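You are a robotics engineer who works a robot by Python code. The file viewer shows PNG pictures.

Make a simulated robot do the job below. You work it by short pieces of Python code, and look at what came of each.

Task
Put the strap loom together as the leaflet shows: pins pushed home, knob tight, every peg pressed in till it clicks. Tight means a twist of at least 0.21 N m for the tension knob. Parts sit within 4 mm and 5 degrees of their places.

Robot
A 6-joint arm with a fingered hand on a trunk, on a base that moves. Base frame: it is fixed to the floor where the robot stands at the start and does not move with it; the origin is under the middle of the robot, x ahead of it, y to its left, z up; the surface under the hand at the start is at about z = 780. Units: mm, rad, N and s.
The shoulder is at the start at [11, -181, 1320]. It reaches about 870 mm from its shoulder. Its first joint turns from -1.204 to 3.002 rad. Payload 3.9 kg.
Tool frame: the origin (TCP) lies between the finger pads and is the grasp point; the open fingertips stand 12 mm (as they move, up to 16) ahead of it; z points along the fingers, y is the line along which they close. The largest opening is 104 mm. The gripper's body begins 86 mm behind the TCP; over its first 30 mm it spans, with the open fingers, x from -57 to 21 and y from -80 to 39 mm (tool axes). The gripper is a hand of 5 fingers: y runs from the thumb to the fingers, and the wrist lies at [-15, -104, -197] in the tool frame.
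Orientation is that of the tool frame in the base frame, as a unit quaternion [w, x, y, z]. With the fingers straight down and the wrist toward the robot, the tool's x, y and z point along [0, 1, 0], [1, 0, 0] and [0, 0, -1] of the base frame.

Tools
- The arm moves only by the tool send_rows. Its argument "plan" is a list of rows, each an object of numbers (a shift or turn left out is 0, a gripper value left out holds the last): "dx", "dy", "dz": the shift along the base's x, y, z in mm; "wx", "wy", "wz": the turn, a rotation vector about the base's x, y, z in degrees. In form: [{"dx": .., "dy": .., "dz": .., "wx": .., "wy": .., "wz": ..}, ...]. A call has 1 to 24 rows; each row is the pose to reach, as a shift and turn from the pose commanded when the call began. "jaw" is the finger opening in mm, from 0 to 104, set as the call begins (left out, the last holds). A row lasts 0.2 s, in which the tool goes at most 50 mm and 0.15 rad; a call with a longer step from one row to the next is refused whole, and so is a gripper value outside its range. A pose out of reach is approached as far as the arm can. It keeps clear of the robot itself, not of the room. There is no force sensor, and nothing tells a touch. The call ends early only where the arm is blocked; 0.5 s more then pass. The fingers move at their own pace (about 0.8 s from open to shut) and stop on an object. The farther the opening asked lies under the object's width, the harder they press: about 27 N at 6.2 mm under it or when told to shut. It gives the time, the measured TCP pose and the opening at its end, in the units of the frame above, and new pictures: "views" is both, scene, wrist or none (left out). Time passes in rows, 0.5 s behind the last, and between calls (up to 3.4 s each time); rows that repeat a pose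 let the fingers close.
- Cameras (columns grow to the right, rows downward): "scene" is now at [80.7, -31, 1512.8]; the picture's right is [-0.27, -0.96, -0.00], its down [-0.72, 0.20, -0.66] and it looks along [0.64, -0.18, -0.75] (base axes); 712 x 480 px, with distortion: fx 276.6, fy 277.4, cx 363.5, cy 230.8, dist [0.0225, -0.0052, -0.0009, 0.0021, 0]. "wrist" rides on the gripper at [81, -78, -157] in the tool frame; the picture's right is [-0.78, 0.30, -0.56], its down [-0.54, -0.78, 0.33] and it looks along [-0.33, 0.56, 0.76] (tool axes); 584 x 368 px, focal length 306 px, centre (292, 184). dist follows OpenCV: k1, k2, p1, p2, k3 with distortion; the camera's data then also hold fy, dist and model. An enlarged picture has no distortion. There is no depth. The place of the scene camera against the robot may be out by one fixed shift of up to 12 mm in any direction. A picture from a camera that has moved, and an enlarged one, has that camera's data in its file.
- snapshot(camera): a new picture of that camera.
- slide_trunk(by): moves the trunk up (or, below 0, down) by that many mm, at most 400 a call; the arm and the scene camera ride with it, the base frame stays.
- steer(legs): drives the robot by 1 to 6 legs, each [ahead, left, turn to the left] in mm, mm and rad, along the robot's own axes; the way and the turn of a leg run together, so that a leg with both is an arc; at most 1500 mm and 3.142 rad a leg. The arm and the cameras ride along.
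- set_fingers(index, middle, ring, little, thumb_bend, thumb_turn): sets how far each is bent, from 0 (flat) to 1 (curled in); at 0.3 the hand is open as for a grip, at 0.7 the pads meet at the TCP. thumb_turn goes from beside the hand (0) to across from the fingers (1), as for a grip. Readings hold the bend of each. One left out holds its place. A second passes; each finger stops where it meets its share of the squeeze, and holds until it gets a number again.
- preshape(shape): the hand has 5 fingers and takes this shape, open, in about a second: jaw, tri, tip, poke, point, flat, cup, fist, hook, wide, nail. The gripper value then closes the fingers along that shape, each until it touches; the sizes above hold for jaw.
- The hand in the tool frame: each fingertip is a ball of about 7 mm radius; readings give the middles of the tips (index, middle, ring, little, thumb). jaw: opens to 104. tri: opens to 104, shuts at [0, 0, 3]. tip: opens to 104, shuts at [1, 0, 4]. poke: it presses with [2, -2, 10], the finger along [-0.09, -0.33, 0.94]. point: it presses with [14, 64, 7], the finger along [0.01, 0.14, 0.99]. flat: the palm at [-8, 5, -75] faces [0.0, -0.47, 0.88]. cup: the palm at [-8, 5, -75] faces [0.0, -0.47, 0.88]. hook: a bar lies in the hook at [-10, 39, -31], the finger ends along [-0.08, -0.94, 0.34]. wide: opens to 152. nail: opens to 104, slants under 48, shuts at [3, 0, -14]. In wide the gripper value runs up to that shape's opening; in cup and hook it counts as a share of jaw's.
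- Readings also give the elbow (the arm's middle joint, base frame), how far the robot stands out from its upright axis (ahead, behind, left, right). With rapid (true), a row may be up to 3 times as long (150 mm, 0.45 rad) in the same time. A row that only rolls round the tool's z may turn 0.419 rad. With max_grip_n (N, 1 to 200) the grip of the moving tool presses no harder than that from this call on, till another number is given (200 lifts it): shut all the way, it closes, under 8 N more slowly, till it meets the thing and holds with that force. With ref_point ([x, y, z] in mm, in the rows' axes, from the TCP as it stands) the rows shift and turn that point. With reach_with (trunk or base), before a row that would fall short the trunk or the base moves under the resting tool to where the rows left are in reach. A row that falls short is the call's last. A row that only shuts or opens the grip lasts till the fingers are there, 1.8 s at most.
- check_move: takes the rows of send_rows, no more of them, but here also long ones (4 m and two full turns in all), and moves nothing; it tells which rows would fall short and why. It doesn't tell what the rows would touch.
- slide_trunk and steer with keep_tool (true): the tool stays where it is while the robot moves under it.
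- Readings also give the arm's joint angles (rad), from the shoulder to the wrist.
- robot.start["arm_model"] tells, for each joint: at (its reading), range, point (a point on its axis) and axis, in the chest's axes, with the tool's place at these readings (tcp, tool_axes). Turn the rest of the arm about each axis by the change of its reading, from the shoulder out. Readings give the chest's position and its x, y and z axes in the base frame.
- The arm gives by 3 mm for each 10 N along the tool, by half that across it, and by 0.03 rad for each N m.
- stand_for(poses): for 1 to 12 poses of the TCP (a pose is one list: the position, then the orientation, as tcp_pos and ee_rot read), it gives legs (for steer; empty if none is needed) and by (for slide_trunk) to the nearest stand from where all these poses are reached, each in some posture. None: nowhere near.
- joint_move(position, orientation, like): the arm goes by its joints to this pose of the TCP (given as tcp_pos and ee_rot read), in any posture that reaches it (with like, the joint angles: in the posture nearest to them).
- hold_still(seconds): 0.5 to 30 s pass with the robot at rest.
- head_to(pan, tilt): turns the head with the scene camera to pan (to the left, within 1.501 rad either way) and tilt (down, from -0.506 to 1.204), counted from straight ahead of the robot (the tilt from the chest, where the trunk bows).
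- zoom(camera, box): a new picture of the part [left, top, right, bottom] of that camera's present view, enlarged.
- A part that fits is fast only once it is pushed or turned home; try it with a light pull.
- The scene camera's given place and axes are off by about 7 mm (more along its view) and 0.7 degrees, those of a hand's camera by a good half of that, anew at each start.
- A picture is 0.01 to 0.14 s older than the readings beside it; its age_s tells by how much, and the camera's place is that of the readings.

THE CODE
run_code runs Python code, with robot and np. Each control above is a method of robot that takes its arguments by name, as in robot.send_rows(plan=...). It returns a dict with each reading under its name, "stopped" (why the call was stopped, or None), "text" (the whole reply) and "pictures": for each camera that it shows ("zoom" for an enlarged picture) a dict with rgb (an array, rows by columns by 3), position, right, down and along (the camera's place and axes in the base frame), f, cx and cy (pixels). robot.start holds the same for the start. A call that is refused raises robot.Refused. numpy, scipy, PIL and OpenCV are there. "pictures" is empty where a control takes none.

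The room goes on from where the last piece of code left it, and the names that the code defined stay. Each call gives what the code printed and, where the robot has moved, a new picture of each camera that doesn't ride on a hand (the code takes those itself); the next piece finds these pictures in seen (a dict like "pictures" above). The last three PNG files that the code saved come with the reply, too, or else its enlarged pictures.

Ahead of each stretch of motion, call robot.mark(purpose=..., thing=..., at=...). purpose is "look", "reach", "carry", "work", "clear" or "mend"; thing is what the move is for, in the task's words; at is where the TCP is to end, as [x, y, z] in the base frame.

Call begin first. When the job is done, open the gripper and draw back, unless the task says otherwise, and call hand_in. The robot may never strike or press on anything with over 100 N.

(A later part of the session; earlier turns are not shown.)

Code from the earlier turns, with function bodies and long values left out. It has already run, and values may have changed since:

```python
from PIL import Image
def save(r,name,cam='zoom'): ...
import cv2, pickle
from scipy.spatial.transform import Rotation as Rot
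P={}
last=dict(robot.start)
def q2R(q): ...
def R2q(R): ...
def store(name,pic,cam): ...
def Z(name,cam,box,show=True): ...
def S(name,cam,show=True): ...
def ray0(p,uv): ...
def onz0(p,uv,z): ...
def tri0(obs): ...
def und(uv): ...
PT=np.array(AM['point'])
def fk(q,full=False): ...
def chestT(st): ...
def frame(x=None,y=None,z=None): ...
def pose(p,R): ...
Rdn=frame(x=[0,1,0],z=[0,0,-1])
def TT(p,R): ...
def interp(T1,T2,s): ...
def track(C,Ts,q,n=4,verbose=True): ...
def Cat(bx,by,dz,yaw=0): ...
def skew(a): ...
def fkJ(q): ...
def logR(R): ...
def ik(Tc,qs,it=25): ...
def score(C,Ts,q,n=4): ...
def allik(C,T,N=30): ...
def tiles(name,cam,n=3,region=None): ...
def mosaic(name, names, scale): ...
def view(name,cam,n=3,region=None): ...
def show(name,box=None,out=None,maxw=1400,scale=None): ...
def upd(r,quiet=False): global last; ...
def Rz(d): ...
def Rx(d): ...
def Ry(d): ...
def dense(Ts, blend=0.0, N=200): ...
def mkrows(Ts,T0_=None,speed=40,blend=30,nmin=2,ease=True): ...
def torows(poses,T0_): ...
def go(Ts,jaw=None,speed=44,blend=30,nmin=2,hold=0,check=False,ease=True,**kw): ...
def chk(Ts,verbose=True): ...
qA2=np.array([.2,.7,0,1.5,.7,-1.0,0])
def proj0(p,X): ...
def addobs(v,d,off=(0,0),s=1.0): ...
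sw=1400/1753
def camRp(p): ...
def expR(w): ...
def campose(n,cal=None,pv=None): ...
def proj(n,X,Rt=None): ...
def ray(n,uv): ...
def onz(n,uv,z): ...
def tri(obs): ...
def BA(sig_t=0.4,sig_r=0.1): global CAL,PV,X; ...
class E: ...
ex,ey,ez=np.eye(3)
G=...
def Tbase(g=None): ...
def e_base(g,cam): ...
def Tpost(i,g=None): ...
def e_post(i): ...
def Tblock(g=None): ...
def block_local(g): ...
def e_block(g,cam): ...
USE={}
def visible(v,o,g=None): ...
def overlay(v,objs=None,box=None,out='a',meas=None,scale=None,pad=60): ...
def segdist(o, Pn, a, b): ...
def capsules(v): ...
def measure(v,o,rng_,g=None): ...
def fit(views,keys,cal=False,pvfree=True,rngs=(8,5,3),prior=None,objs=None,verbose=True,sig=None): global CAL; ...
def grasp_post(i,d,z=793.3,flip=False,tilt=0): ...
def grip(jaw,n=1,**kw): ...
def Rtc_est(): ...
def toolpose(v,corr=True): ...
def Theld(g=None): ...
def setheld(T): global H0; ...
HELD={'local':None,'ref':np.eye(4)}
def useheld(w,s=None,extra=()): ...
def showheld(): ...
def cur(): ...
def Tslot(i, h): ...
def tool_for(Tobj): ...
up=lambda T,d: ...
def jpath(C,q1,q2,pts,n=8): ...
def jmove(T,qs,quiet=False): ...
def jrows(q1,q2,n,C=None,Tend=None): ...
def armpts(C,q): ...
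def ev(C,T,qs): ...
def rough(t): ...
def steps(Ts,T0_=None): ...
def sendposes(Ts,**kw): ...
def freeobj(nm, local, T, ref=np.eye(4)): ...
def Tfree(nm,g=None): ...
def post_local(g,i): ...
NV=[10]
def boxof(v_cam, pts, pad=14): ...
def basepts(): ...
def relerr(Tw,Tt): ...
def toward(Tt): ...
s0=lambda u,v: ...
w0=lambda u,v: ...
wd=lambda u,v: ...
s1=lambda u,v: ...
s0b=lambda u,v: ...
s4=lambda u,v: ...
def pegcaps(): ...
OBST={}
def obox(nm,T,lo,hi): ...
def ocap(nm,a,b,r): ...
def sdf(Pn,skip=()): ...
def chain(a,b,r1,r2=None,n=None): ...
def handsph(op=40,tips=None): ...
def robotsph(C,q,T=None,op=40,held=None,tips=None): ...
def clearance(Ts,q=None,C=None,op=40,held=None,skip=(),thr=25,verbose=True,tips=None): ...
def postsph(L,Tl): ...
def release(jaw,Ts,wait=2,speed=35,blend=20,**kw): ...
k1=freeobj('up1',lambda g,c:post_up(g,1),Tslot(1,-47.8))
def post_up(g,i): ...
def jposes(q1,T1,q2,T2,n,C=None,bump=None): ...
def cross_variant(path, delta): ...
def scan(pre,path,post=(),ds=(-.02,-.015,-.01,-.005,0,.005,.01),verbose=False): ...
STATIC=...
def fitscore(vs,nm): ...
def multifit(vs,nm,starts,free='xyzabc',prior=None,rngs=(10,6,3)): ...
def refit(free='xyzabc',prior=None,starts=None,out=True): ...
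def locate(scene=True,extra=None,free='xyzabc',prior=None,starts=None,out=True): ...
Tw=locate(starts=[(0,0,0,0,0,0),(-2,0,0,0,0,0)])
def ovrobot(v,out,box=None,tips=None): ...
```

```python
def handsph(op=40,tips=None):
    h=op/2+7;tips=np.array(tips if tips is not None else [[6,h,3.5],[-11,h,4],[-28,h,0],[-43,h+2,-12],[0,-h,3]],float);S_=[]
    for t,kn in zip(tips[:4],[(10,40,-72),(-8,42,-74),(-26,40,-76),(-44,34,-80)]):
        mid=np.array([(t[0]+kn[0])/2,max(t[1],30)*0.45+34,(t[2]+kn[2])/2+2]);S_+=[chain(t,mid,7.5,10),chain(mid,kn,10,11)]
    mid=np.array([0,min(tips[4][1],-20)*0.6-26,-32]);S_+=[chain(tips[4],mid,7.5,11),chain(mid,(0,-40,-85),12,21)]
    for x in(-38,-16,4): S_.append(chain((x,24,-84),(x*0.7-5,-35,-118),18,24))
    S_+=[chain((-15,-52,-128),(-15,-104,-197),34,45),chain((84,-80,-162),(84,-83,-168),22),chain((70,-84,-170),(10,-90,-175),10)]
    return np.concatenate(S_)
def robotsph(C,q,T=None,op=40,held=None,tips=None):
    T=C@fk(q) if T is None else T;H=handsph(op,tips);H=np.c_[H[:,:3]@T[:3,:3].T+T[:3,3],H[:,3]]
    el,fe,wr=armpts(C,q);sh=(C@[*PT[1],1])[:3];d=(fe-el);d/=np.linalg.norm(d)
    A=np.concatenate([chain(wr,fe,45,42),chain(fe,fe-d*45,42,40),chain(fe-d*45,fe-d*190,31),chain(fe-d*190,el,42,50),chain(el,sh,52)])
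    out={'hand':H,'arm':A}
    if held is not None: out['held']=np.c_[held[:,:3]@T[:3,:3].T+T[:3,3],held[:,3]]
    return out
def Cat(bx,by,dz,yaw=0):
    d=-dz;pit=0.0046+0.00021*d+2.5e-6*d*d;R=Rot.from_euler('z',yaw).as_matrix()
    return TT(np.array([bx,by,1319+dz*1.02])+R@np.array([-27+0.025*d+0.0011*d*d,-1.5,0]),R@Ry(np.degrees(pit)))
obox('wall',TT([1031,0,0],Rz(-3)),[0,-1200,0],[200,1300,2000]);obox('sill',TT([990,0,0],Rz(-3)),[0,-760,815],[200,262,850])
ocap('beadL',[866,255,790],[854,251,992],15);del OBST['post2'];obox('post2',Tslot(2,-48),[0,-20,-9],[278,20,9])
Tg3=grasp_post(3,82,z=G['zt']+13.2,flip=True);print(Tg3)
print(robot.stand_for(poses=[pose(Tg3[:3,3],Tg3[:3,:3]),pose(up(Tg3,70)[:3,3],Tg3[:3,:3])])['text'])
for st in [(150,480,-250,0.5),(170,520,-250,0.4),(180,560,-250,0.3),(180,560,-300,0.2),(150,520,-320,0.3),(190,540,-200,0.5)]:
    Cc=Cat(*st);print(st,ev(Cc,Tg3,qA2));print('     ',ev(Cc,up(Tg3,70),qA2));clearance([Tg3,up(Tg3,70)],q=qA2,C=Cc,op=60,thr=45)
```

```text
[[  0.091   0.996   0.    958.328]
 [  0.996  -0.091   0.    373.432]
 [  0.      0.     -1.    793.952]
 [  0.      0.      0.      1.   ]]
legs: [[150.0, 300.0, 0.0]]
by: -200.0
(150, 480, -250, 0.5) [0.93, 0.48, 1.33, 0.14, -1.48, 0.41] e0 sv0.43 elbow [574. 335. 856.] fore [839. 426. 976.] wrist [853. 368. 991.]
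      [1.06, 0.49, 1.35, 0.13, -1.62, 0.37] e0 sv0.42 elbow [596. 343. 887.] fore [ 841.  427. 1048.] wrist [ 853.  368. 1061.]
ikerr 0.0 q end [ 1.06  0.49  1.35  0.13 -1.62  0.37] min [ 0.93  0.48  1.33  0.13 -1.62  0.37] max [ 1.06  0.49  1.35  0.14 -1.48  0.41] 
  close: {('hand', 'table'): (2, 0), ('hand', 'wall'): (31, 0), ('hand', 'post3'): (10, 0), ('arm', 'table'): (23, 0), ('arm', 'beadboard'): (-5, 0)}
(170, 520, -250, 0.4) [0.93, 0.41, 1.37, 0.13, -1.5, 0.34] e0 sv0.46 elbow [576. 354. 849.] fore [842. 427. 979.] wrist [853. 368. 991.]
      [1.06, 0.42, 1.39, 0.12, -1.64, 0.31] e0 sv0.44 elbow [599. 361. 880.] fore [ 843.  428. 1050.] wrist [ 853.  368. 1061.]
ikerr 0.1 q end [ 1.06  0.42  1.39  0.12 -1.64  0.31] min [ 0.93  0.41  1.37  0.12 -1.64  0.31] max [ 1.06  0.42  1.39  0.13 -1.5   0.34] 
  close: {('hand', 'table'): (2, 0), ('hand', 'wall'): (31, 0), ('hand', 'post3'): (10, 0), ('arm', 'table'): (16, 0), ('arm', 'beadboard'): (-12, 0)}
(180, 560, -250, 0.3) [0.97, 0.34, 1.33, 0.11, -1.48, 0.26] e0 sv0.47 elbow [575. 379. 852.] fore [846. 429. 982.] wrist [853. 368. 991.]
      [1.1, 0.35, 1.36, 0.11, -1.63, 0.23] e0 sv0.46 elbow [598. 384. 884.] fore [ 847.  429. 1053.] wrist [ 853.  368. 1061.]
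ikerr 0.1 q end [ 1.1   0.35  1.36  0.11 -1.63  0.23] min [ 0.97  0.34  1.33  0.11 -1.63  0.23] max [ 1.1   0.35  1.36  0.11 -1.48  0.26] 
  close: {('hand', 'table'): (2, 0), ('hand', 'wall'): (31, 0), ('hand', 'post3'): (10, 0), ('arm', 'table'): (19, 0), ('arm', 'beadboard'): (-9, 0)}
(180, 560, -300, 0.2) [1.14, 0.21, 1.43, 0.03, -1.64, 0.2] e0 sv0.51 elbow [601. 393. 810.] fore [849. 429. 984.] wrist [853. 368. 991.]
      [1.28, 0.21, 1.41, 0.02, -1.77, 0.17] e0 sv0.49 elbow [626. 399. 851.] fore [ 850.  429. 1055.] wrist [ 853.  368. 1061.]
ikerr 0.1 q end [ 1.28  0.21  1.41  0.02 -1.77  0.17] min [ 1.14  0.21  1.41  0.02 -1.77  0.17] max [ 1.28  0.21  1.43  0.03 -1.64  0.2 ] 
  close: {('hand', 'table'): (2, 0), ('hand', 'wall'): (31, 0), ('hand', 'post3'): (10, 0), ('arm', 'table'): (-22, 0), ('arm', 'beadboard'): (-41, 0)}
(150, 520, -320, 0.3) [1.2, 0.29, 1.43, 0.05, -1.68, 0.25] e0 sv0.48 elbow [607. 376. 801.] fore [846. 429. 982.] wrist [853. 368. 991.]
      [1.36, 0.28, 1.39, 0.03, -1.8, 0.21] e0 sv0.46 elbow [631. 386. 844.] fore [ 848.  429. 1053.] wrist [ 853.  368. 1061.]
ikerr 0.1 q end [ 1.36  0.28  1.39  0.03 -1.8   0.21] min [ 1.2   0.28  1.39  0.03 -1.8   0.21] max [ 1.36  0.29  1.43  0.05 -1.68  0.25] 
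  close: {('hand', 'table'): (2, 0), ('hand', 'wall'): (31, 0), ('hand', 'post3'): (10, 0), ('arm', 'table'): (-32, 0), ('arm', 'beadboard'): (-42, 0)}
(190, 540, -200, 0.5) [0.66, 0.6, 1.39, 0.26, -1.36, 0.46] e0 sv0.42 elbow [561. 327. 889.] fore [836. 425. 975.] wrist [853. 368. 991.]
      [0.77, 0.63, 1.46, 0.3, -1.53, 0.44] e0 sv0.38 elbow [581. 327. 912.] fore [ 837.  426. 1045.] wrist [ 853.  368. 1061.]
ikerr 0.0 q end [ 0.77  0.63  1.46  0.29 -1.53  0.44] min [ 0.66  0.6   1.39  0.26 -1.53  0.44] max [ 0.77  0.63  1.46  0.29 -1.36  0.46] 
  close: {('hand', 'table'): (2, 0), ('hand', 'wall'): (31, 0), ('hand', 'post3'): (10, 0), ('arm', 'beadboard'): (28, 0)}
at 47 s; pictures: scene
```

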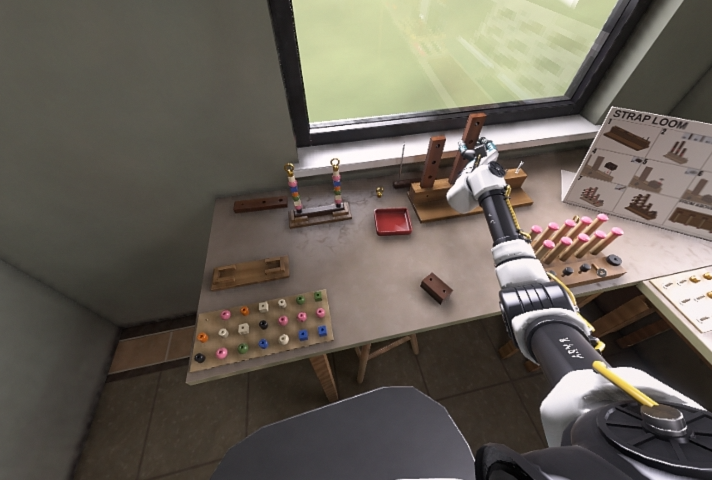

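```python
for st in [(190,540,-130,0.5),(190,520,-130,0.6),(190,500,-70,0.7),(180,500,-150,0.55)]:
    Cc=Cat(*st);print(st,ev(Cc,Tg3,qA2));print('     ',ev(Cc,up(Tg3,70),qA2));clearance([Tg3,up(Tg3,70)],q=qA2,C=Cc,op=60,thr=55)
H3=np.linalg.inv(Tg3)@Tpost(3);T3=lambda h:Tslot(3,h)@np.linalg.inv(H3);print(T3(-48))
for st in [(140,0,-130,0),(140,-60,-130,0),(140,-60,-70,0),(140,60,-130,0),(140,-100,-130,0.3)]:
    Cc=Cat(*st);print(st)
    for h in(-48,-20):
        for q in allik(Cc,T3(h),25):
            print('  h',h,ev(Cc,T3(h),q));w,_=clearance([T3(h)],q=q,C=Cc,op=40,thr=30,verbose=False,skip=['post3']);print('      ',w)
```

```text
(190, 540, -130, 0.5) [0.66, 0.49, 1.09, 0.17, -1.12, 0.41] e0 sv0.41 elbow [543. 353. 958.] fore [838. 426. 976.] wrist [853. 368. 991.]
      [0.7, 0.53, 1.24, 0.2, -1.31, 0.41] e0 sv0.42 elbow [555. 344. 973.] fore [ 839.  426. 1046.] wrist [ 853.  368. 1061.]
ikerr 0.1 q end [ 0.7   0.53  1.24  0.2  -1.31  0.41] min [ 0.66  0.49  1.09  0.17 -1.31  0.41] max [ 0.7   0.53  1.24  0.2  -1.12  0.41] 
  close: {('hand', 'table'): (2, 0), ('hand', 'sill'): (54, 0), ('hand', 'wall'): (31, 0), ('hand', 'post3'): (10, 0)}
(190, 520, -130, 0.6) [0.53, 0.6, 1.2, 0.23, -1.15, 0.53] e0 sv0.41 elbow [547. 321. 954.] fore [833. 423. 972.] wrist [853. 368. 991.]
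      [0.57, 0.67, 1.34, 0.28, -1.33, 0.53] e0 sv0.39 elbow [559. 309. 972.] fore [ 833.  423. 1042.] wrist [ 853.  368. 1061.]
ikerr 0.0 q end [ 0.57  0.67  1.34  0.28 -1.33  0.53] min [ 0.53  0.6   1.2   0.23 -1.33  0.53] max [ 0.57  0.67  1.34  0.28 -1.15  0.53] 
  close: {('hand', 'table'): (2, 0), ('hand', 'sill'): (54, 0), ('hand', 'wall'): (31, 0), ('hand', 'post3'): (10, 0)}
(190, 500, -70, 0.7) [0.44, 0.61, 1.02, 0.2, -0.96, 0.61] e0 sv0.37 elbow [ 546.  319. 1011.] fore [829. 421. 970.] wrist [853. 368. 991.]
      [0.42, 0.7, 1.24, 0.28, -1.16, 0.63] e0 sv0.39 elbow [ 552.  294. 1025.] fore [ 828.  420. 1039.] wrist [ 853.  368. 1061.]
ikerr 0.0 q end [ 0.42  0.7   1.24  0.28 -1.16  0.63] min [ 0.42  0.61  1.02  0.2  -1.16  0.61] max [ 0.44  0.7   1.24  0.28 -0.96  0.63] 
  close: {('hand', 'table'): (2, 0), ('hand', 'sill'): (54, 0), ('hand', 'wall'): (31, 0), ('hand', 'post3'): (10, 0)}
(180, 500, -150, 0.55) [0.67, 0.5, 1.16, 0.14, -1.2, 0.47] e0 sv0.43 elbow [548. 331. 938.] fore [836. 425. 974.] wrist [853. 368. 991.]
      [0.73, 0.54, 1.28, 0.17, -1.38, 0.45] e0 sv0.42 elbow [563. 326. 955.] fore [ 836.  425. 1045.] wrist [ 853.  368. 1061.]
ikerr 0.0 q end [ 0.73  0.54  1.28  0.17 -1.38  0.45] min [ 0.67  0.5   1.16  0.14 -1.38  0.45] max [ 0.73  0.54  1.28  0.17 -1.2   0.47] 
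  close: {('hand', 'table'): (2, 0), ('hand', 'sill'): (54, 0), ('hand', 'wall'): (31, 0), ('hand', 'post3'): (10, 0)}
[[  -0.       0.052    0.999  828.255]
 [  -0.       0.999   -0.052 -360.94 ]
 [  -1.       0.       0.     880.623]
 [   0.       0.       0.       1.   ]]
(140, 0, -130, 0)
  h -48 [0.62, 0.46, 0.67, -0.97, 0.99, -0.34] e0 sv0.26 elbow [ 354. -325.  947.] fore [ 614. -438.  837.] wrist [ 626. -455.  896.]
       {('hand', 'table'): (-6, 0), ('hand', 'beam'): (18, 0), ('hand', 'peg2'): (13, 0), ('hand', 'peg3'): (24, 0), ('arm', 'table'): (15, 0), ('arm', 'rack'): (-2, 0), ('arm', 'peg0'): (25, 0), ('arm', 'peg1'): (-21, 0), ('arm', 'peg2'): (-24, 0), ('arm', 'peg3'): (22, 0), ('arm', 'peg5'): (8, 0), ('arm', 'peg6'): (-37, 0), ('arm', 'peg7'): (0, 0)}
  h -20 [0.6, 0.49, 0.79, -1.0, 0.95, -0.23] e0 sv0.30 elbow [ 346. -333.  947.] fore [ 618. -443.  863.] wrist [ 626. -455.  924.]
       {('hand', 'table'): (22, 0), ('hand', 'peg2'): (22, 0), ('arm', 'rack'): (21, 0), ('arm', 'peg1'): (-15, 0), ('arm', 'peg2'): (-27, 0), ('arm', 'peg3'): (17, 0), ('arm', 'peg5'): (17, 0), ('arm', 'peg6'): (-27, 0), ('arm', 'peg7'): (-5, 0)}
  h -20 [0.54, 0.61, 1.22, 1.95, -0.81, -2.9] e0 sv0.25 elbow [ 324. -367.  957.] fore [ 618. -443.  984.] wrist [ 626. -455.  924.]
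       {('hand', 'table'): (22, 0), ('hand', 'peg2'): (22, 0), ('arm', 'peg2'): (22, 0)}
(140, -60, -130, 0)
  h -48 [0.48, 0.48, 1.32, 1.82, -0.73, -2.87] e0 sv0.23 elbow [ 317. -393.  928.] fore [ 617. -441.  955.] wrist [ 626. -455.  896.]
       {('hand', 'table'): (-6, 0), ('hand', 'beam'): (18, 0), ('hand', 'peg2'): (13, 0), ('hand', 'peg3'): (24, 0), ('arm', 'peg1'): (27, 0), ('arm', 'peg2'): (13, 0), ('arm', 'peg3'): (24, 0), ('arm', 'peg6'): (26, 0), ('arm', 'peg7'): (19, 0)}
  h -48 [0.53, 0.38, 0.88, -1.05, 0.85, -0.26] e0 sv0.32 elbow [ 336. -361.  922.] fore [ 617. -442.  836.] wrist [ 626. -455.  896.]
       {('hand', 'table'): (-6, 0), ('hand', 'beam'): (18, 0), ('hand', 'peg2'): (13, 0), ('hand', 'peg3'): (24, 0), ('arm', 'table'): (13, 0), ('arm', 'rack'): (-1, 0), ('arm', 'peg1'): (-11, 0), ('arm', 'peg2'): (-30, 0), ('arm', 'peg3'): (13, 0), ('arm', 'peg5'): (27, 0), ('arm', 'peg6'): (-21, 0), ('arm', 'peg7'): (-15, 0)}
  h -20 [0.52, 0.41, 0.97, -1.09, 0.83, -0.15] e0 sv0.33 elbow [ 333. -369.  924.] fore [ 621. -447.  863.] wrist [ 626. -455.  924.]
       {('hand', 'table'): (22, 0), ('hand', 'peg2'): (22, 0), ('arm', 'rack'): (22, 0), ('arm', 'peg1'): (-5, 0), ('arm', 'peg2'): (-32, 0), ('arm', 'peg3'): (9, 0), ('arm', 'peg6'): (-15, 0), ('arm', 'peg7'): (-21, 0), ('arm', 'peg8'): (27, 0)}
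  h -20 [0.47, 0.5, 1.41, 1.75, -0.71, -2.75] e0 sv0.23 elbow [ 314. -398.  930.] fore [ 612. -435.  981.] wrist [ 626. -455.  924.]
       {('hand', 'table'): (22, 0), ('hand', 'peg2'): (22, 0), ('arm', 'peg2'): (22, 0)}
(140, -60, -70, 0)
  h -48 [0.64, 0.31, 0.44, -0.94, 0.99, -0.58] e0 sv0.18 elbow [ 366. -339. 1008.] fore [ 607. -427.  844.] wrist [ 626. -455.  896.]
       {('hand', 'table'): (-6, 0), ('hand', 'beam'): (18, 0), ('hand', 'peg2'): (13, 0), ('hand', 'peg3'): (24, 0), ('arm', 'table'): (21, 0), ('arm', 'rack'): (-2, 0), ('arm', 'peg0'): (21, 0), ('arm', 'peg1'): (-27, 0), ('arm', 'peg2'): (-21, 0), ('arm', 'peg3'): (24, 0), ('arm', 'peg5'): (15, 0), ('arm', 'peg6'): (-22, 0), ('arm', 'peg7'): (5, 0)}
  h -20 [0.58, 0.33, 0.63, -0.99, 0.93, -0.44] e0 sv0.25 elbow [ 350. -347.  998.] fore [ 611. -433.  868.] wrist [ 626. -455.  924.]
       {('hand', 'table'): (22, 0), ('hand', 'peg2'): (22, 0), ('arm', 'rack'): (21, 0), ('arm', 'peg0'): (27, 0), ('arm', 'peg1'): (-21, 0), ('arm', 'peg2'): (-26, 0), ('arm', 'peg3'): (22, 0), ('arm', 'peg5'): (26, 0), ('arm', 'peg6'): (-11, 0), ('arm', 'peg7'): (3, 0)}
(140, 60, -130, 0)
  h -48 [0.84, 0.52, 0.24, -0.97, 1.2, -0.49] e0 sv0.09 elbow [ 397. -281. 1000.] fore [ 609. -431.  841.] wrist [ 626. -455.  896.]
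       {('hand', 'table'): (-6, 0), ('hand', 'beam'): (18, 0), ('hand', 'peg2'): (13, 0), ('hand', 'peg3'): (24, 0), ('arm', 'table'): (18, 0), ('arm', 'rack'): (-3, 0), ('arm', 'peg0'): (5, 0), ('arm', 'peg1'): (-36, 0), ('arm', 'peg2'): (-13, 0), ('arm', 'peg3'): (24, 0), ('arm', 'peg5'): (-6, 0), ('arm', 'peg6'): (-14, 0), ('arm', 'peg7'): (22, 0)}
  h -20 [0.75, 0.55, 0.47, -0.97, 1.13, -0.35] e0 sv0.18 elbow [ 376. -290.  984.] fore [ 614. -437.  865.] wrist [ 626. -455.  924.]
       {('hand', 'table'): (22, 0), ('hand', 'peg2'): (22, 0), ('arm', 'rack'): (21, 0), ('arm', 'peg0'): (15, 0), ('arm', 'peg1'): (-28, 0), ('arm', 'peg2'): (-18, 0), ('arm', 'peg3'): (25, 0), ('arm', 'peg5'): (4, 0), ('arm', 'peg6'): (-14, 0), ('arm', 'peg7'): (17, 0)}
(140, -100, -130, 0.3)
  h -48 [0.07, 0.94, 1.48, 2.68, -0.37, 2.98] e0 sv0.17 elbow [ 332. -508.  992.] fore [ 632. -463.  956.] wrist [ 626. -455.  896.]
       {('hand', 'table'): (-6, 0), ('hand', 'beam'): (18, 0), ('hand', 'peg2'): (13, 0), ('hand', 'peg3'): (24, 0), ('arm', 'peg2'): (13, 0), ('arm', 'peg3'): (24, 0)}
  h -48 [0.09, 0.67, 1.27, -0.49, 0.53, -0.44] e0 sv0.33 elbow [ 320. -446.  927.] fore [ 611. -433.  840.] wrist [ 626. -455.  896.]
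       {('hand', 'table'): (-6, 0), ('hand', 'beam'): (18, 0), ('hand', 'peg2'): (13, 0), ('hand', 'peg3'): (24, 0), ('arm', 'table'): (17, 0), ('arm', 'rack'): (-3, 0), ('arm', 'peg1'): (-8, 0), ('arm', 'peg2'): (-40, 0), ('arm', 'peg3'): (6, 0), ('arm', 'peg6'): (6, 0), ('arm', 'peg7'): (-42, 0), ('arm', 'peg8'): (8, 0)}
  h -20 [0.07, 0.72, 1.35, -0.49, 0.47, -0.38] e0 sv0.29 elbow [ 318. -461.  938.] fore [ 613. -436.  866.] wrist [ 626. -455.  924.]
       {('hand', 'table'): (22, 0), ('hand', 'peg2'): (22, 0), ('arm', 'rack'): (21, 0), ('arm', 'peg1'): (-3, 0), ('arm', 'peg2'): (-40, 0), ('arm', 'peg3'): (2, 0), ('arm', 'peg6'): (13, 0), ('arm', 'peg7'): (-35, 0), ('arm', 'peg8'): (1, 0)}
at 47 s; pictures: none, as the robot has not moved
```

```python
Tg3=grasp_post(3,106,z=G['zt']+13.2,flip=True)
st3=(182,520,-70,0.68);Cc=Cat(*st3);print(ev(Cc,Tg3,qA2));clearance([Tg3,up(Tg3,70)],q=qA2,C=Cc,op=60,thr=55)
Tend=TT([770,400,1010],Tg3[:3,:3]);B1=TT([st3[0],st3[1],0],Rz(np.degrees(st3[3])));B0=TT([137.6,262.2,0],np.eye(3))
Tcar=B0@np.linalg.inv(B1)@Tend;print(Tcar)
C=chestT(last);qn=np.array(last['joint angles'])
Tb=cur()@TT([10,0,-75],np.eye(3));qb=ik(np.linalg.inv(C)@Tb,qn)[0];qc=ik(np.linalg.inv(C)@Tcar,np.array([.1,.9,0,1.7,.4,-1.2,.6]),60);print(qc)
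clearance(jposes(qb,Tb,qc[0],Tcar,16),op=62,thr=50);
```

```text
[0.45, 0.66, 0.96, 0.29, -0.91, 0.53] e0 sv0.33 elbow [ 541.  321. 1022.] fore [831. 399. 972.] wrist [851. 344. 991.]
ikerr 0.0 q end [ 0.41  0.75  1.19  0.36 -1.1   0.58] min [ 0.41  0.66  0.96  0.29 -1.1   0.53] max [ 0.45  0.75  1.19  0.36 -0.91  0.58] 
  close: {('hand', 'table'): (2, 0), ('hand', 'beadL'): (33, 0), ('hand', 'sill'): (30, 0), ('hand', 'wall'): (32, 0), ('hand', 'post3'): (10, 0), ('arm', 'beadL'): (33, 0)}
[[   0.697    0.717    0.     519.358]
 [   0.717   -0.697    0.    -200.839]
 [   0.       0.      -1.    1010.   ]
 [   0.       0.       0.       1.   ]]
(array([-0.151,  1.414,  0.   ,  2.299,  0.796, -1.556,  1.5  ]), np.float64(48.352739689519595))
ikerr 48.6 q end [-0.15  1.41  2.3   0.8  -1.56  1.5 ] min [-0.28  0.75  1.56  0.8  -1.56 -0.29] max [0.27 1.6  2.3  2.5  0.58 1.5 ] 
  close: {('hand', 'post2'): (47, 1)}
at 47 s; pictures: none, as the robot has not moved
```

```python
Tcar=TT([585,-150,1005],Rz(-12)@Rdn);qc=ik(np.linalg.inv(C)@Tcar,np.array([.1,.9,0,1.7,.4,-1.2,.6]),60);print(qc,(B1@np.linalg.inv(B0)@Tcar)[:3,3])
clearance(jposes(qb,Tb,qc[0],Tcar,16),op=62,thr=50)
assert qc[1]<1
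robot.mark(purpose='clear',thing='four-hole upright',at=Tb[:3,3].round(0).tolist())
release(62,[cur()@TT([2,0,-30],np.eye(3)),Tb])
robot.mark(purpose='reach',thing='two-hole upright',at=Tg3[:3,3].round(0).tolist())
r=jmove(Tcar,qc[0])
view('W30','wrist',3);view('S30','scene',6,(380,90,640,300));NV[0]=30
k2=freeobj('up2',lambda g,c:post_up(g,2),Tslot(2,-48));STATIC=['base','up1','up2']
USE['W30']=STATIC+['block'];USE['S30']=STATIC+['block']
fit(['W30','S30'],k1+k2+['bx','by','byaw']);relerr(Tfree('up1'),Tslot(1,-48));relerr(Tfree('up2'),Tslot(2,-48));overlay('W30',box=(0,0,1753,1105))
```

```text
(array([-0.13 ,  1.424,  0.   ,  2.166,  0.854, -1.093,  0.939]), np.float64(1.9570152838477173)) [ 789.075  480.807 1005.   ]
ikerr 2.0 q end [-0.13  1.42  2.17  0.85 -1.09  0.94] min [-0.13  0.76  1.56  0.85 -1.09 -0.34] max [0.27 1.42 2.17 2.49 0.61 0.94] 
  close: {}
Traceback (most recent call last):
  File "code65", line 4, in <module>
    assert qc[1]<1
           ^^^^^^^
AssertionError
at 47 s; pictures: none, as the robot has not moved
```

```python
Tcar=TT([625,-110,1000],Rz(-5)@Rdn);qc=ik(np.linalg.inv(C)@Tcar,np.array([.1,.9,0,1.7,.4,-1.2,.6]),60);print(qc,(B1@np.linalg.inv(B0)@Tcar)[:3,3])
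clearance(jposes(qb,Tb,qc[0],Tcar,16),op=62,thr=50)
# the hand during the drive
dr=[TT([137.6,262.2+150*s,0],np.eye(3)) for s in np.linspace(0,1,5)]+[TT([137.6+44*s,412+108*s,0],Rz(39*s)) for s in np.linspace(0,1,6)]
for B in dr[::2]:
    M=B@np.linalg.inv(B0);print((M@Tcar)[:3,3].round(0),clearance([M@Tcar],q=qc[0],C=M@C,op=62,thr=90,verbose=False)[0])
assert qc[1]<1
robot.mark(purpose='clear',thing='four-hole upright',at=Tb[:3,3].round(0).tolist())
release(62,[cur()@TT([2,0,-30],np.eye(3)),Tb])
robot.mark(purpose='reach',thing='two-hole upright',at=Tg3[:3,3].round(0).tolist())
r=jmove(Tcar,qc[0])
view('W30','wrist',3);view('S30','scene',6,(380,90,640,300));NV[0]=30
k2=freeobj('up2',lambda g,c:post_up(g,2),Tslot(2,-48));STATIC=['base','up1','up2']
USE['W30']=STATIC+['block'];USE['S30']=STATIC+['block']
fit(['W30','S30'],k1+k2+['bx','by','byaw']);relerr(Tfree('up1'),Tslot(1,-48));relerr(Tfree('up2'),Tslot(2,-48));overlay('W30',box=(0,0,1753,1105))
```

```text
(array([ 0.331,  0.721,  0.   ,  2.053,  0.618, -1.616,  0.383]), np.float64(0.0005655648904589817)) [ 795.026  537.061 1000.   ]
ikerr 0.0 q end [ 0.33  0.72  2.05  0.62 -1.62  0.38] min [ 0.3   0.72  1.55  0.62 -1.62 -0.38] max [0.33 0.72 2.05 2.48 0.58 0.38] 
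  close: {('hand', 'post2'): (31, 1)}
[ 625. -110. 1000.] {}
[ 625.  -35. 1000.] {}
[ 625.   40. 1000.] {}
[ 680.  131. 1000.] {}
[ 759.  329. 1000.] {('hand', 'beadL'): (46, 0)}
[ 795.  537. 1000.] {}
t 50.1 tcp [759.2, -254.9, 1009.6] rot [0.023, 0.722, -0.022, 0.691] open 62.9 q [0.297, 0.703, 0.0, 1.538, 2.588, 0.738, -0.428] stopped None
  off target [ 0.55  1.04 -0.33] [ 0.38 -0.24 -0.27]
t 54.5 tcp [625.1, -108.3, 1001.0] rot [0.0, 0.738, 0.675, 0.002] open 62.9 q [0.337, 0.703, 0.0, 2.061, 0.602, -1.634, 0.38] stopped None
  off target [ 0.25 -0.35 -0.16] [ 0.16 -0.12 -0.12] wanted q [ 0.33  0.72  0.    2.05  0.62 -1.61  0.38]
up1_x=-0.30(0.41) up1_y=-0.13(0.30) up1_z=0.11(0.41) up1_a=-0.09(0.34) up1_b=-0.11(0.16) up1_c=0.00(0.09) up2_x=-0.80(0.34) up2_y=0.12(0.87) up2_z=-0.01(1.07) up2_a=-0.12(0.38) up2_b=-0.04(0.24) up2_c=-0.05(0.19) bx=813.44(0.38) by=-315.10(0.19) byaw=-2.84(0.13)
  W30 300 med 0.26 in 0.94 [-0.231  0.09  -0.024 -0.012  0.064  0.029]
  S30 370 med 0.22 in 0.93 [-0.035 -0.097 -0.005  0.011 -0.003 -0.025]
error in base axes [ 0.03 -0.12 -0.1 ] deg [-0.   -0.11 -0.33]
error in base axes [-0.27  0.03 -0.8 ] deg [ 0.05 -0.04 -0.29]
a box (0, 0, 1753, 1105) scale 0.799
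at 55 s; pictures: scene, a.png
```

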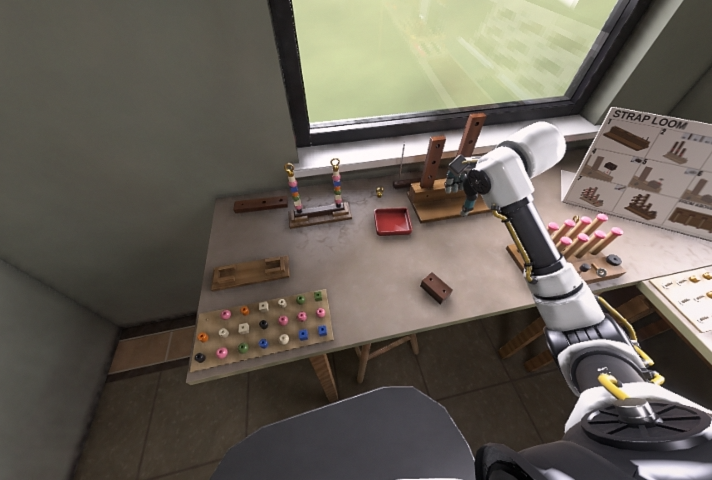

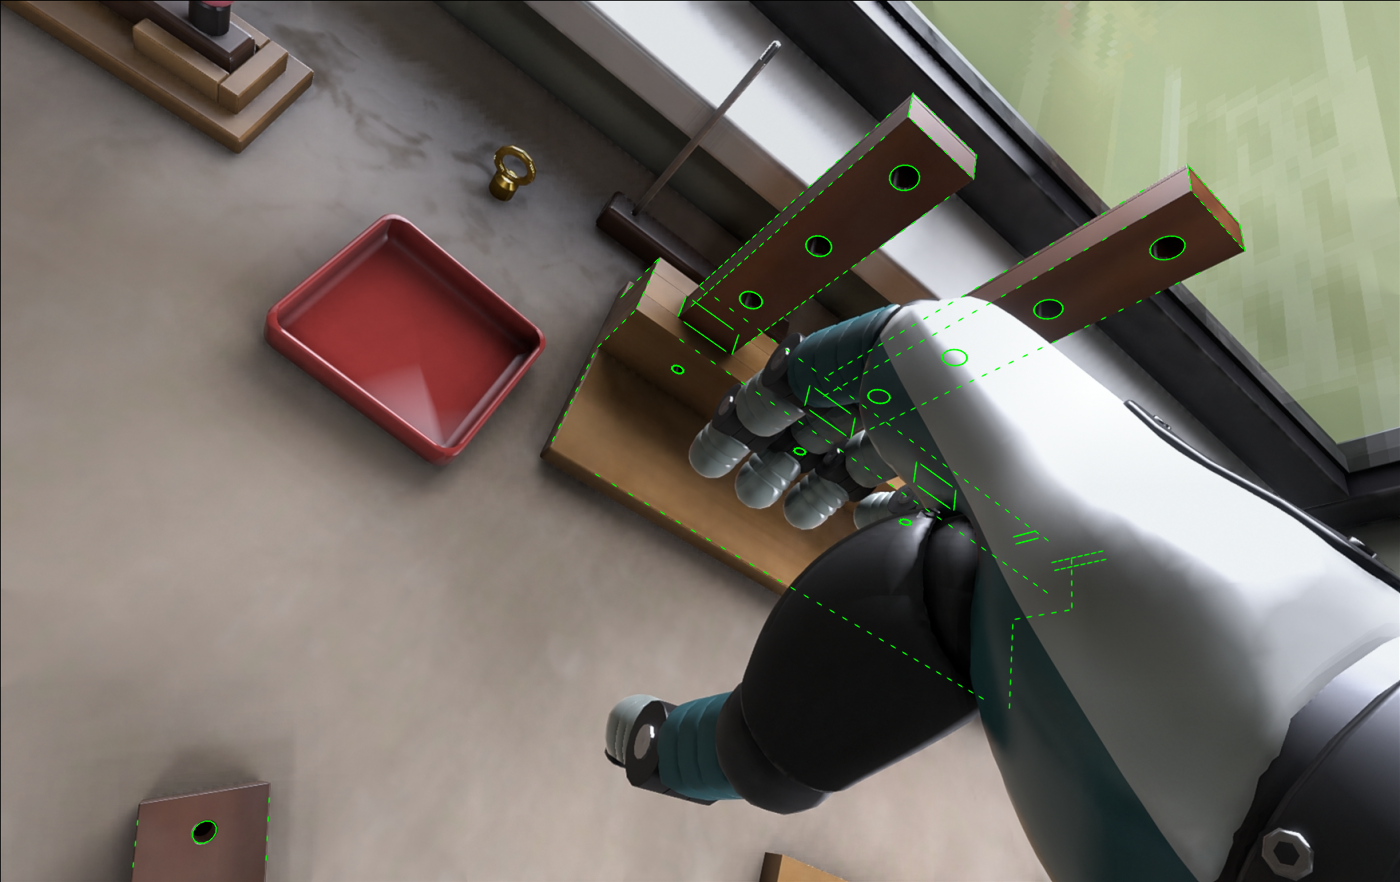

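```python
G.update(bx=812.95,by=-315.02,byaw=-3.06)
r=upd(robot.steer(legs=[[0,150,0],[79,88,0.68]]));print(r['text'])
view('W31','wrist',3);view('S31','scene',6,(330,100,600,330));NV[0]=31
USE['W31']=['p3'];USE['S31']=['p3']
overlay('W31',box=(0,0,1753,1105),out='a');overlay('S31',box=(0,0,1600,1380),out='b')
```

```text
t 57.9 tcp [796.2, 542.0, 999.4] rot [0.0, 0.466, 0.885, 0.001] open 62.9 q [0.337, 0.705, 0.0, 2.059, 0.604, -1.632, 0.38] stopped None
time: 57.9
tcp_pos: [796.2, 542.0, 999.4]
ee_rot: [0.0, 0.466, 0.885, 0.001]
opening: 62.9
shape: jaw
bend: [0.46, 0.46, 0.46, 0.46, 0.46, 1.0]
fingertips: [[5.9, 38.0, 3.7], [-11.3, 38.4, 2.8], [-27.2, 38.6, 1.1], [-43.0, 40.7, -11.7], [0.0, -39.0, 2.7]]
joint angles: [0.337, 0.705, 0.0, 2.059, 0.604, -1.632, 0.38]
elbow: [530.4, 296.8, 1017.8]
trunk travel left (down, up): [-352.0, 105.0]
robot x, y, heading: [179.7, 522.4, 0.697]
stands out: [552.0, 318.0, 296.0, 476.0]
chest position: [170.4, 504.6, 1247.9]
chest axes: [[0.7674, 0.6404, -0.031], [-0.6406, 0.7679, 0.0043], [0.0265, 0.0166, 0.9995]]
head pan, tilt: [-0.274, 0.838]
a box (0, 0, 1753, 1105) scale 0.799
b box (0, 0, 1600, 1380) scale 0.727
at 58 s; pictures: scene, a.png, b.png
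```

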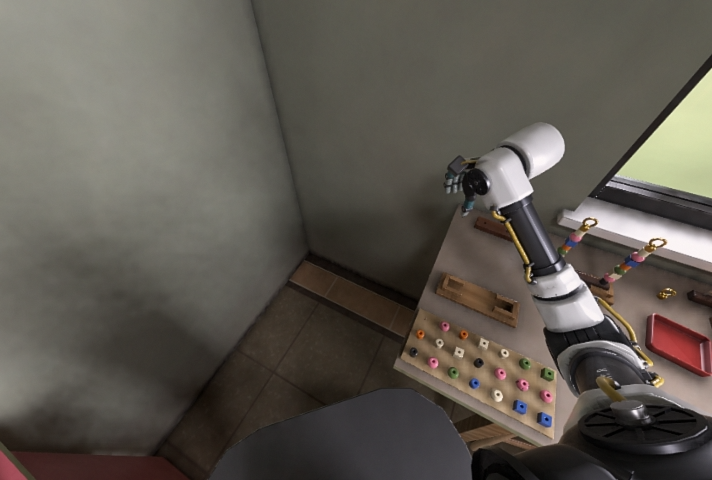

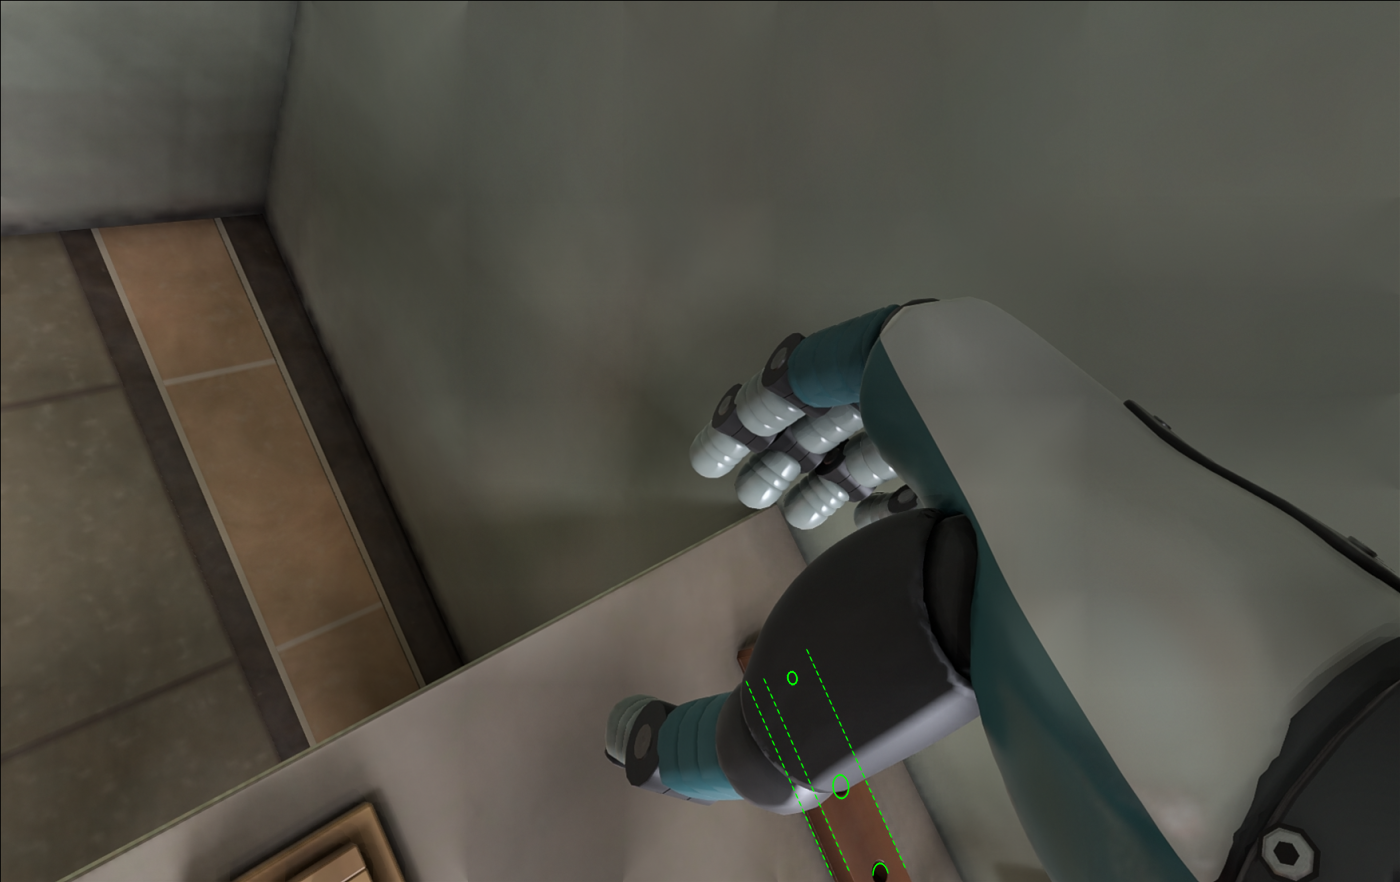

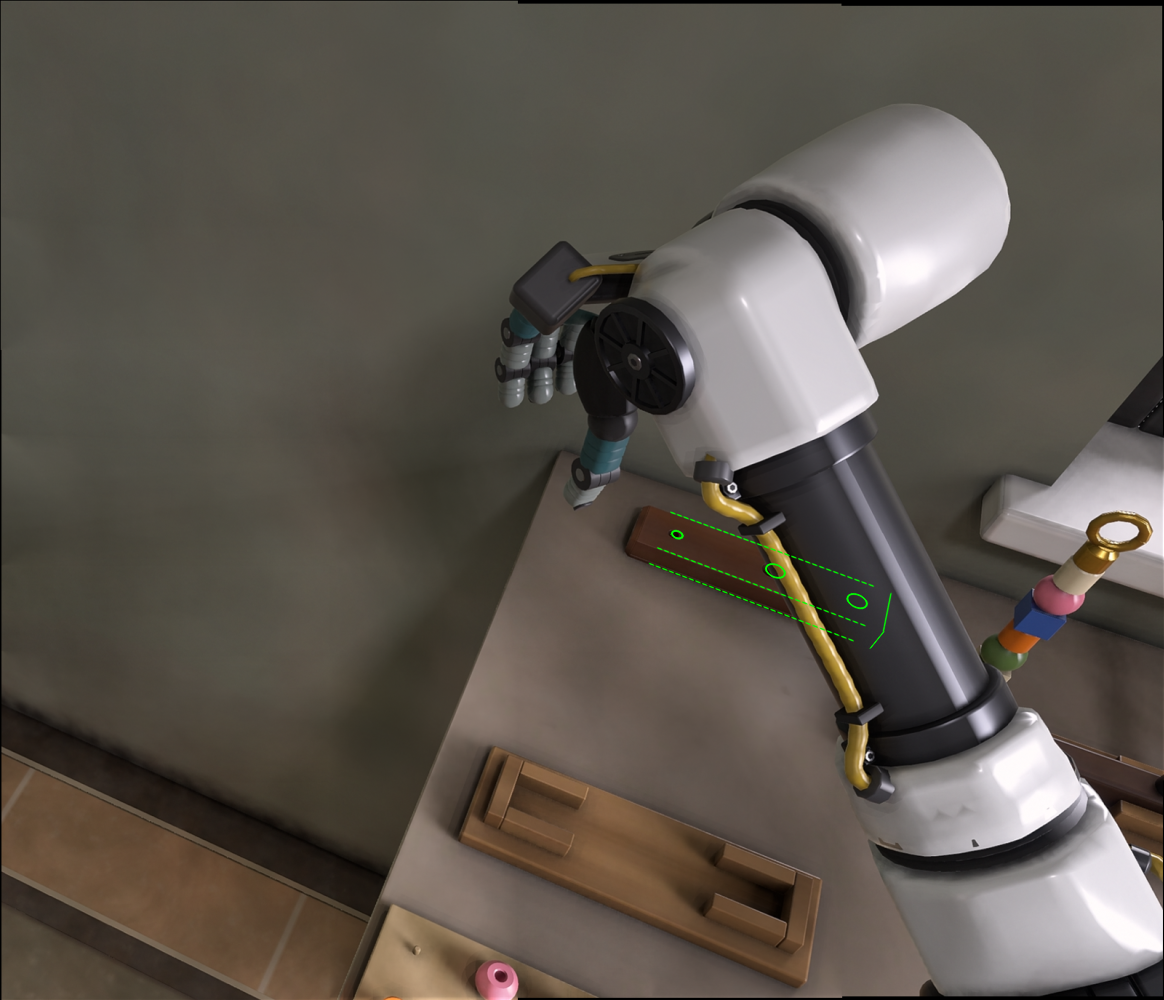

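```python
s31=lambda u,v:('S31',(u/0.7273,v/0.7273));w31=lambda u,v:('W31',(u/sw,v/sw))
print('sill corner',tri([s31(981,538),s4(300,58)]),'ring',tri([s31(1119,532),('Sp3',(532,167))]),'green bead',tri([s31(1003,655),('Sp3',(574,347))]))
print('wall',onz(*w31(265,213),0),onz(*w31(462,665),0),onz(*s31(385,875),0),onz(*s31(0,695),0),'table corner',onz(*s31(560,451),780.7),onz(*s31(1160,660),780.7))
C=chestT(last);qn=np.array(last['joint angles'])
Tg3=grasp_post(3,106,z=G['zt']+13.2,flip=True)@TT([0,1,0],np.eye(3))
Tm=TT([915,420,930],Rz(8)@Tg3[:3,:3]);Tp3=up(Tg3,60);Tp3[:3,3]+=[-3,8,0]
ps=mkrows([Tm,Tp3,Tg3],speed=25,blend=40);clearance(ps,op=60,thr=45);chk(ps[-24:])
```

```text
sill corner (array([1010.202,  245.794,  832.576]), [0.58, 0.58]) ring (array([870.179, 253.752, 981.05 ]), [0.66, 0.66]) green bead (array([868.654, 253.855, 872.135]), [0.58, 0.58])
wall [1084.739 1265.041    0.   ] [1038.085  486.522    0.   ] [1043.179  536.619    0.   ] [1084.744 1121.146    0.   ] table corner [1033.931  525.141  780.7  ] [1001.956  106.342  780.7  ]
ikerr 0.0 q end [ 0.41  0.68  0.99  0.3  -0.92  0.56] min [ 0.26  0.68  0.99  0.3  -1.59  0.41] max [ 0.41  0.82  2.04  0.62 -0.92  0.64] 
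  close: {('hand', 'wall'): (31, 15), ('hand', 'sill'): (30, 15), ('hand', 'post3'): (9, 15), ('hand', 'table'): (2, 15), ('hand', 'beadL'): (33, 15), ('arm', 'beadL'): (33, 15)}
every row is in reach
at 58 s; pictures: scene
```

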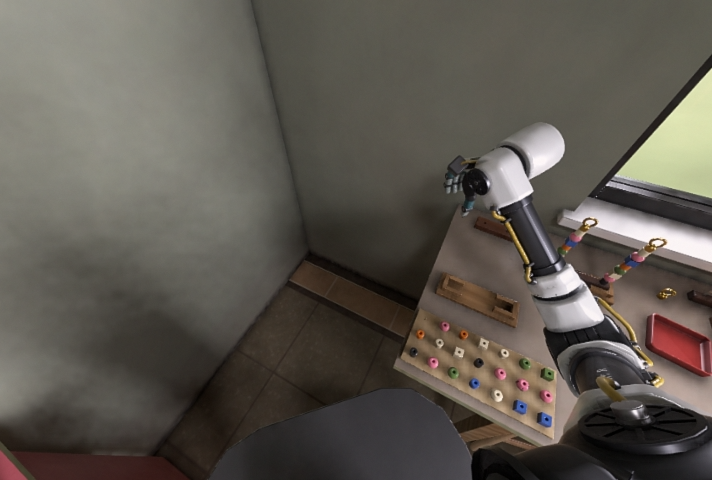

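```python
obox('wall',TT([1008,0,0],Rz(-3.4)),[0,-1200,0],[200,1300,2000]);obox('sill',TT([985,0,0],Rz(-3.4)),[0,-760,825],[200,250,865]);ocap('beadL',[868,254,790],[870,254,982],17)
Tg3=grasp_post(3,104,z=G['zt']+13.2,flip=True)
Tp3=up(Tg3,50);Tp3[:3,3]+=[-5,8,0]
clearance(mkrows([Tm,Tp3,Tg3],speed=25,blend=40),op=54,thr=45)
go([Tm,Tp3],jaw=54,speed=38,blend=40)
view('W32','wrist',3);view('S32','scene',6,(430,150,640,300));NV[0]=32
USE['W32']=['p3'];USE['S32']=['p3'];print(G['p3x'],G['p3y'],G['p3yaw'])
fit(['W32','S32'],['p3x','p3y','p3yaw'],rngs=(12,8,4,3));overlay('W32',box=(0,0,1753,1105),out='a');show('S32',out='b')
```

```text
ikerr 0.0 q end [ 0.41  0.68  1.    0.3  -0.92  0.56] min [ 0.26  0.68  1.    0.3  -1.59  0.41] max [ 0.41  0.82  2.04  0.62 -0.92  0.64] 
  close: {('hand', 'wall'): (13, 15), ('hand', 'post3'): (6, 14), ('hand', 'table'): (2, 15), ('hand', 'beadL'): (32, 15), ('arm', 'beadL'): (32, 15), ('hand', 'sill'): (44, 15)}
t 60.3 tcp [952.1, 360.3, 844.3] rot [0.0, 0.74, 0.673, -0.003] open 52.6 q [0.363, 0.738, 0.0, 1.215, 0.321, -1.093, 0.628] stopped None
  off target [0.34 0.95 0.18] [-0.37  0.31 -0.15]
965.7903852043738 455.0915173660326 -95.22136084509502
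p3x=966.28(0.39) p3y=456.06(0.37) p3yaw=-95.25(0.08)
  W32 102 med 0.34 in 0.79 [-0.112  0.286 -0.364  0.046  0.017  0.007]
  S32 64 med 0.16 in 0.98 [ 0.227 -0.587  0.333 -0.063 -0.05  -0.052]
a box (0, 0, 1753, 1105) scale 0.799
at 60 s; pictures: scene, a.png, b.png
```

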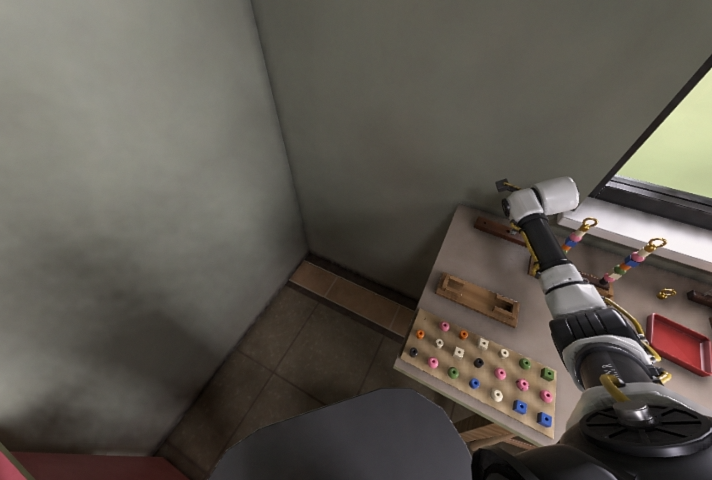

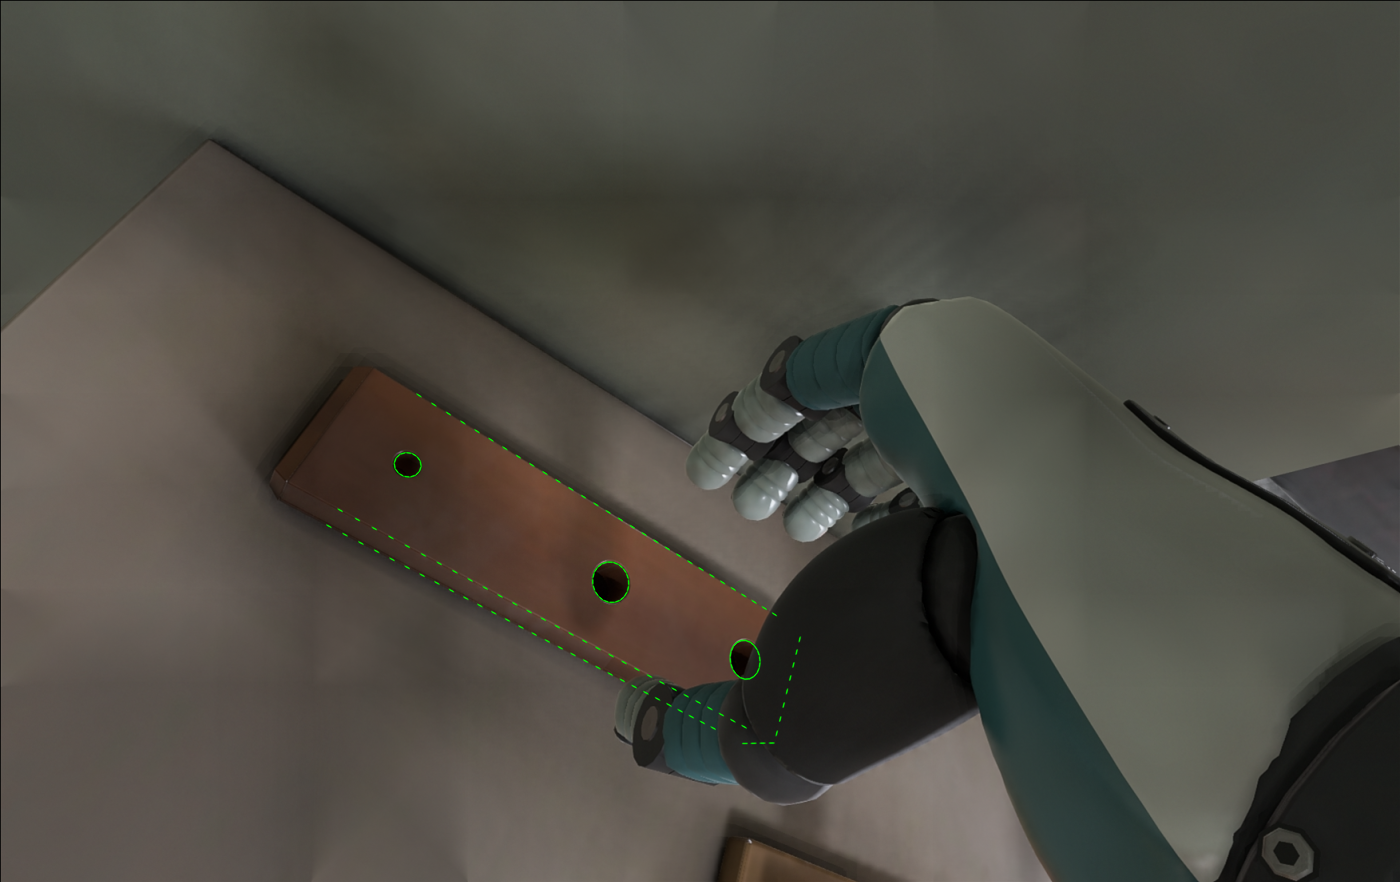

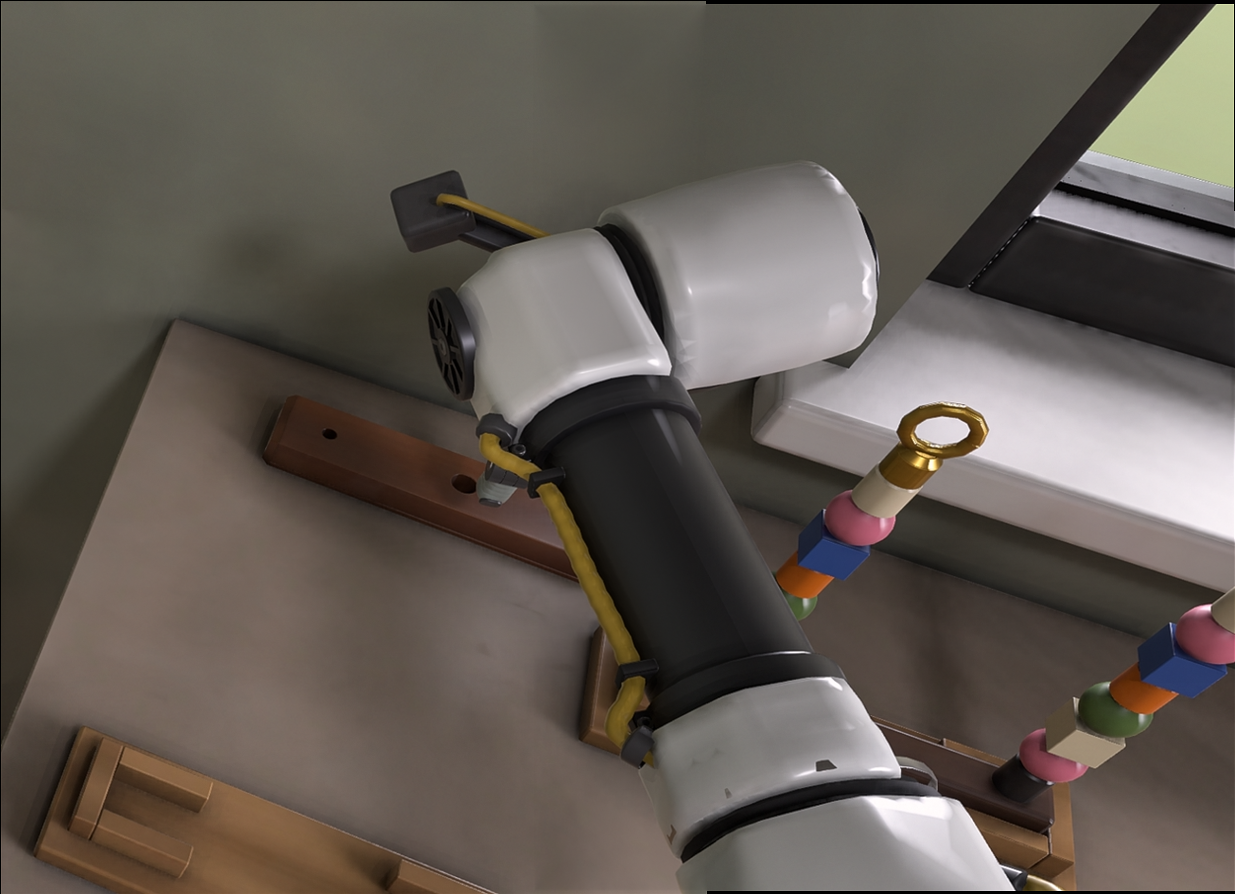

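```python
C=chestT(last);qn=ik(np.linalg.inv(C)@cur(),np.array(last['joint angles']))[0]
el,fe,wr=armpts(C,qn);a5=(wr-fe)/np.linalg.norm(wr-fe);print(wr,a5)
im=P['S32']['rgb'].copy();e1=np.cross(a5,ez);e1/=np.linalg.norm(e1);e2=np.cross(a5,e1);an=np.linspace(0,2*np.pi,40)
for d,r_,col in[(45,33,(0,255,0)),(55,25,(255,0,0)),(-25,35,(0,255,255)),(-100,24,(255,255,0))]:
    uv=proj('S32',wr+a5*d+r_*(np.outer(np.cos(an),e1)+np.outer(np.sin(an),e2)));cv2.polylines(im,[uv.astype(np.int32)],True,col,1)
Image.fromarray(im[100:560,380:1050]).resize((1340,920)).save('a.png')
```

```text
[ 847.313  356.591 1041.952] [ 0.384 -0.854  0.351]
at 60 s; pictures: a.png
```

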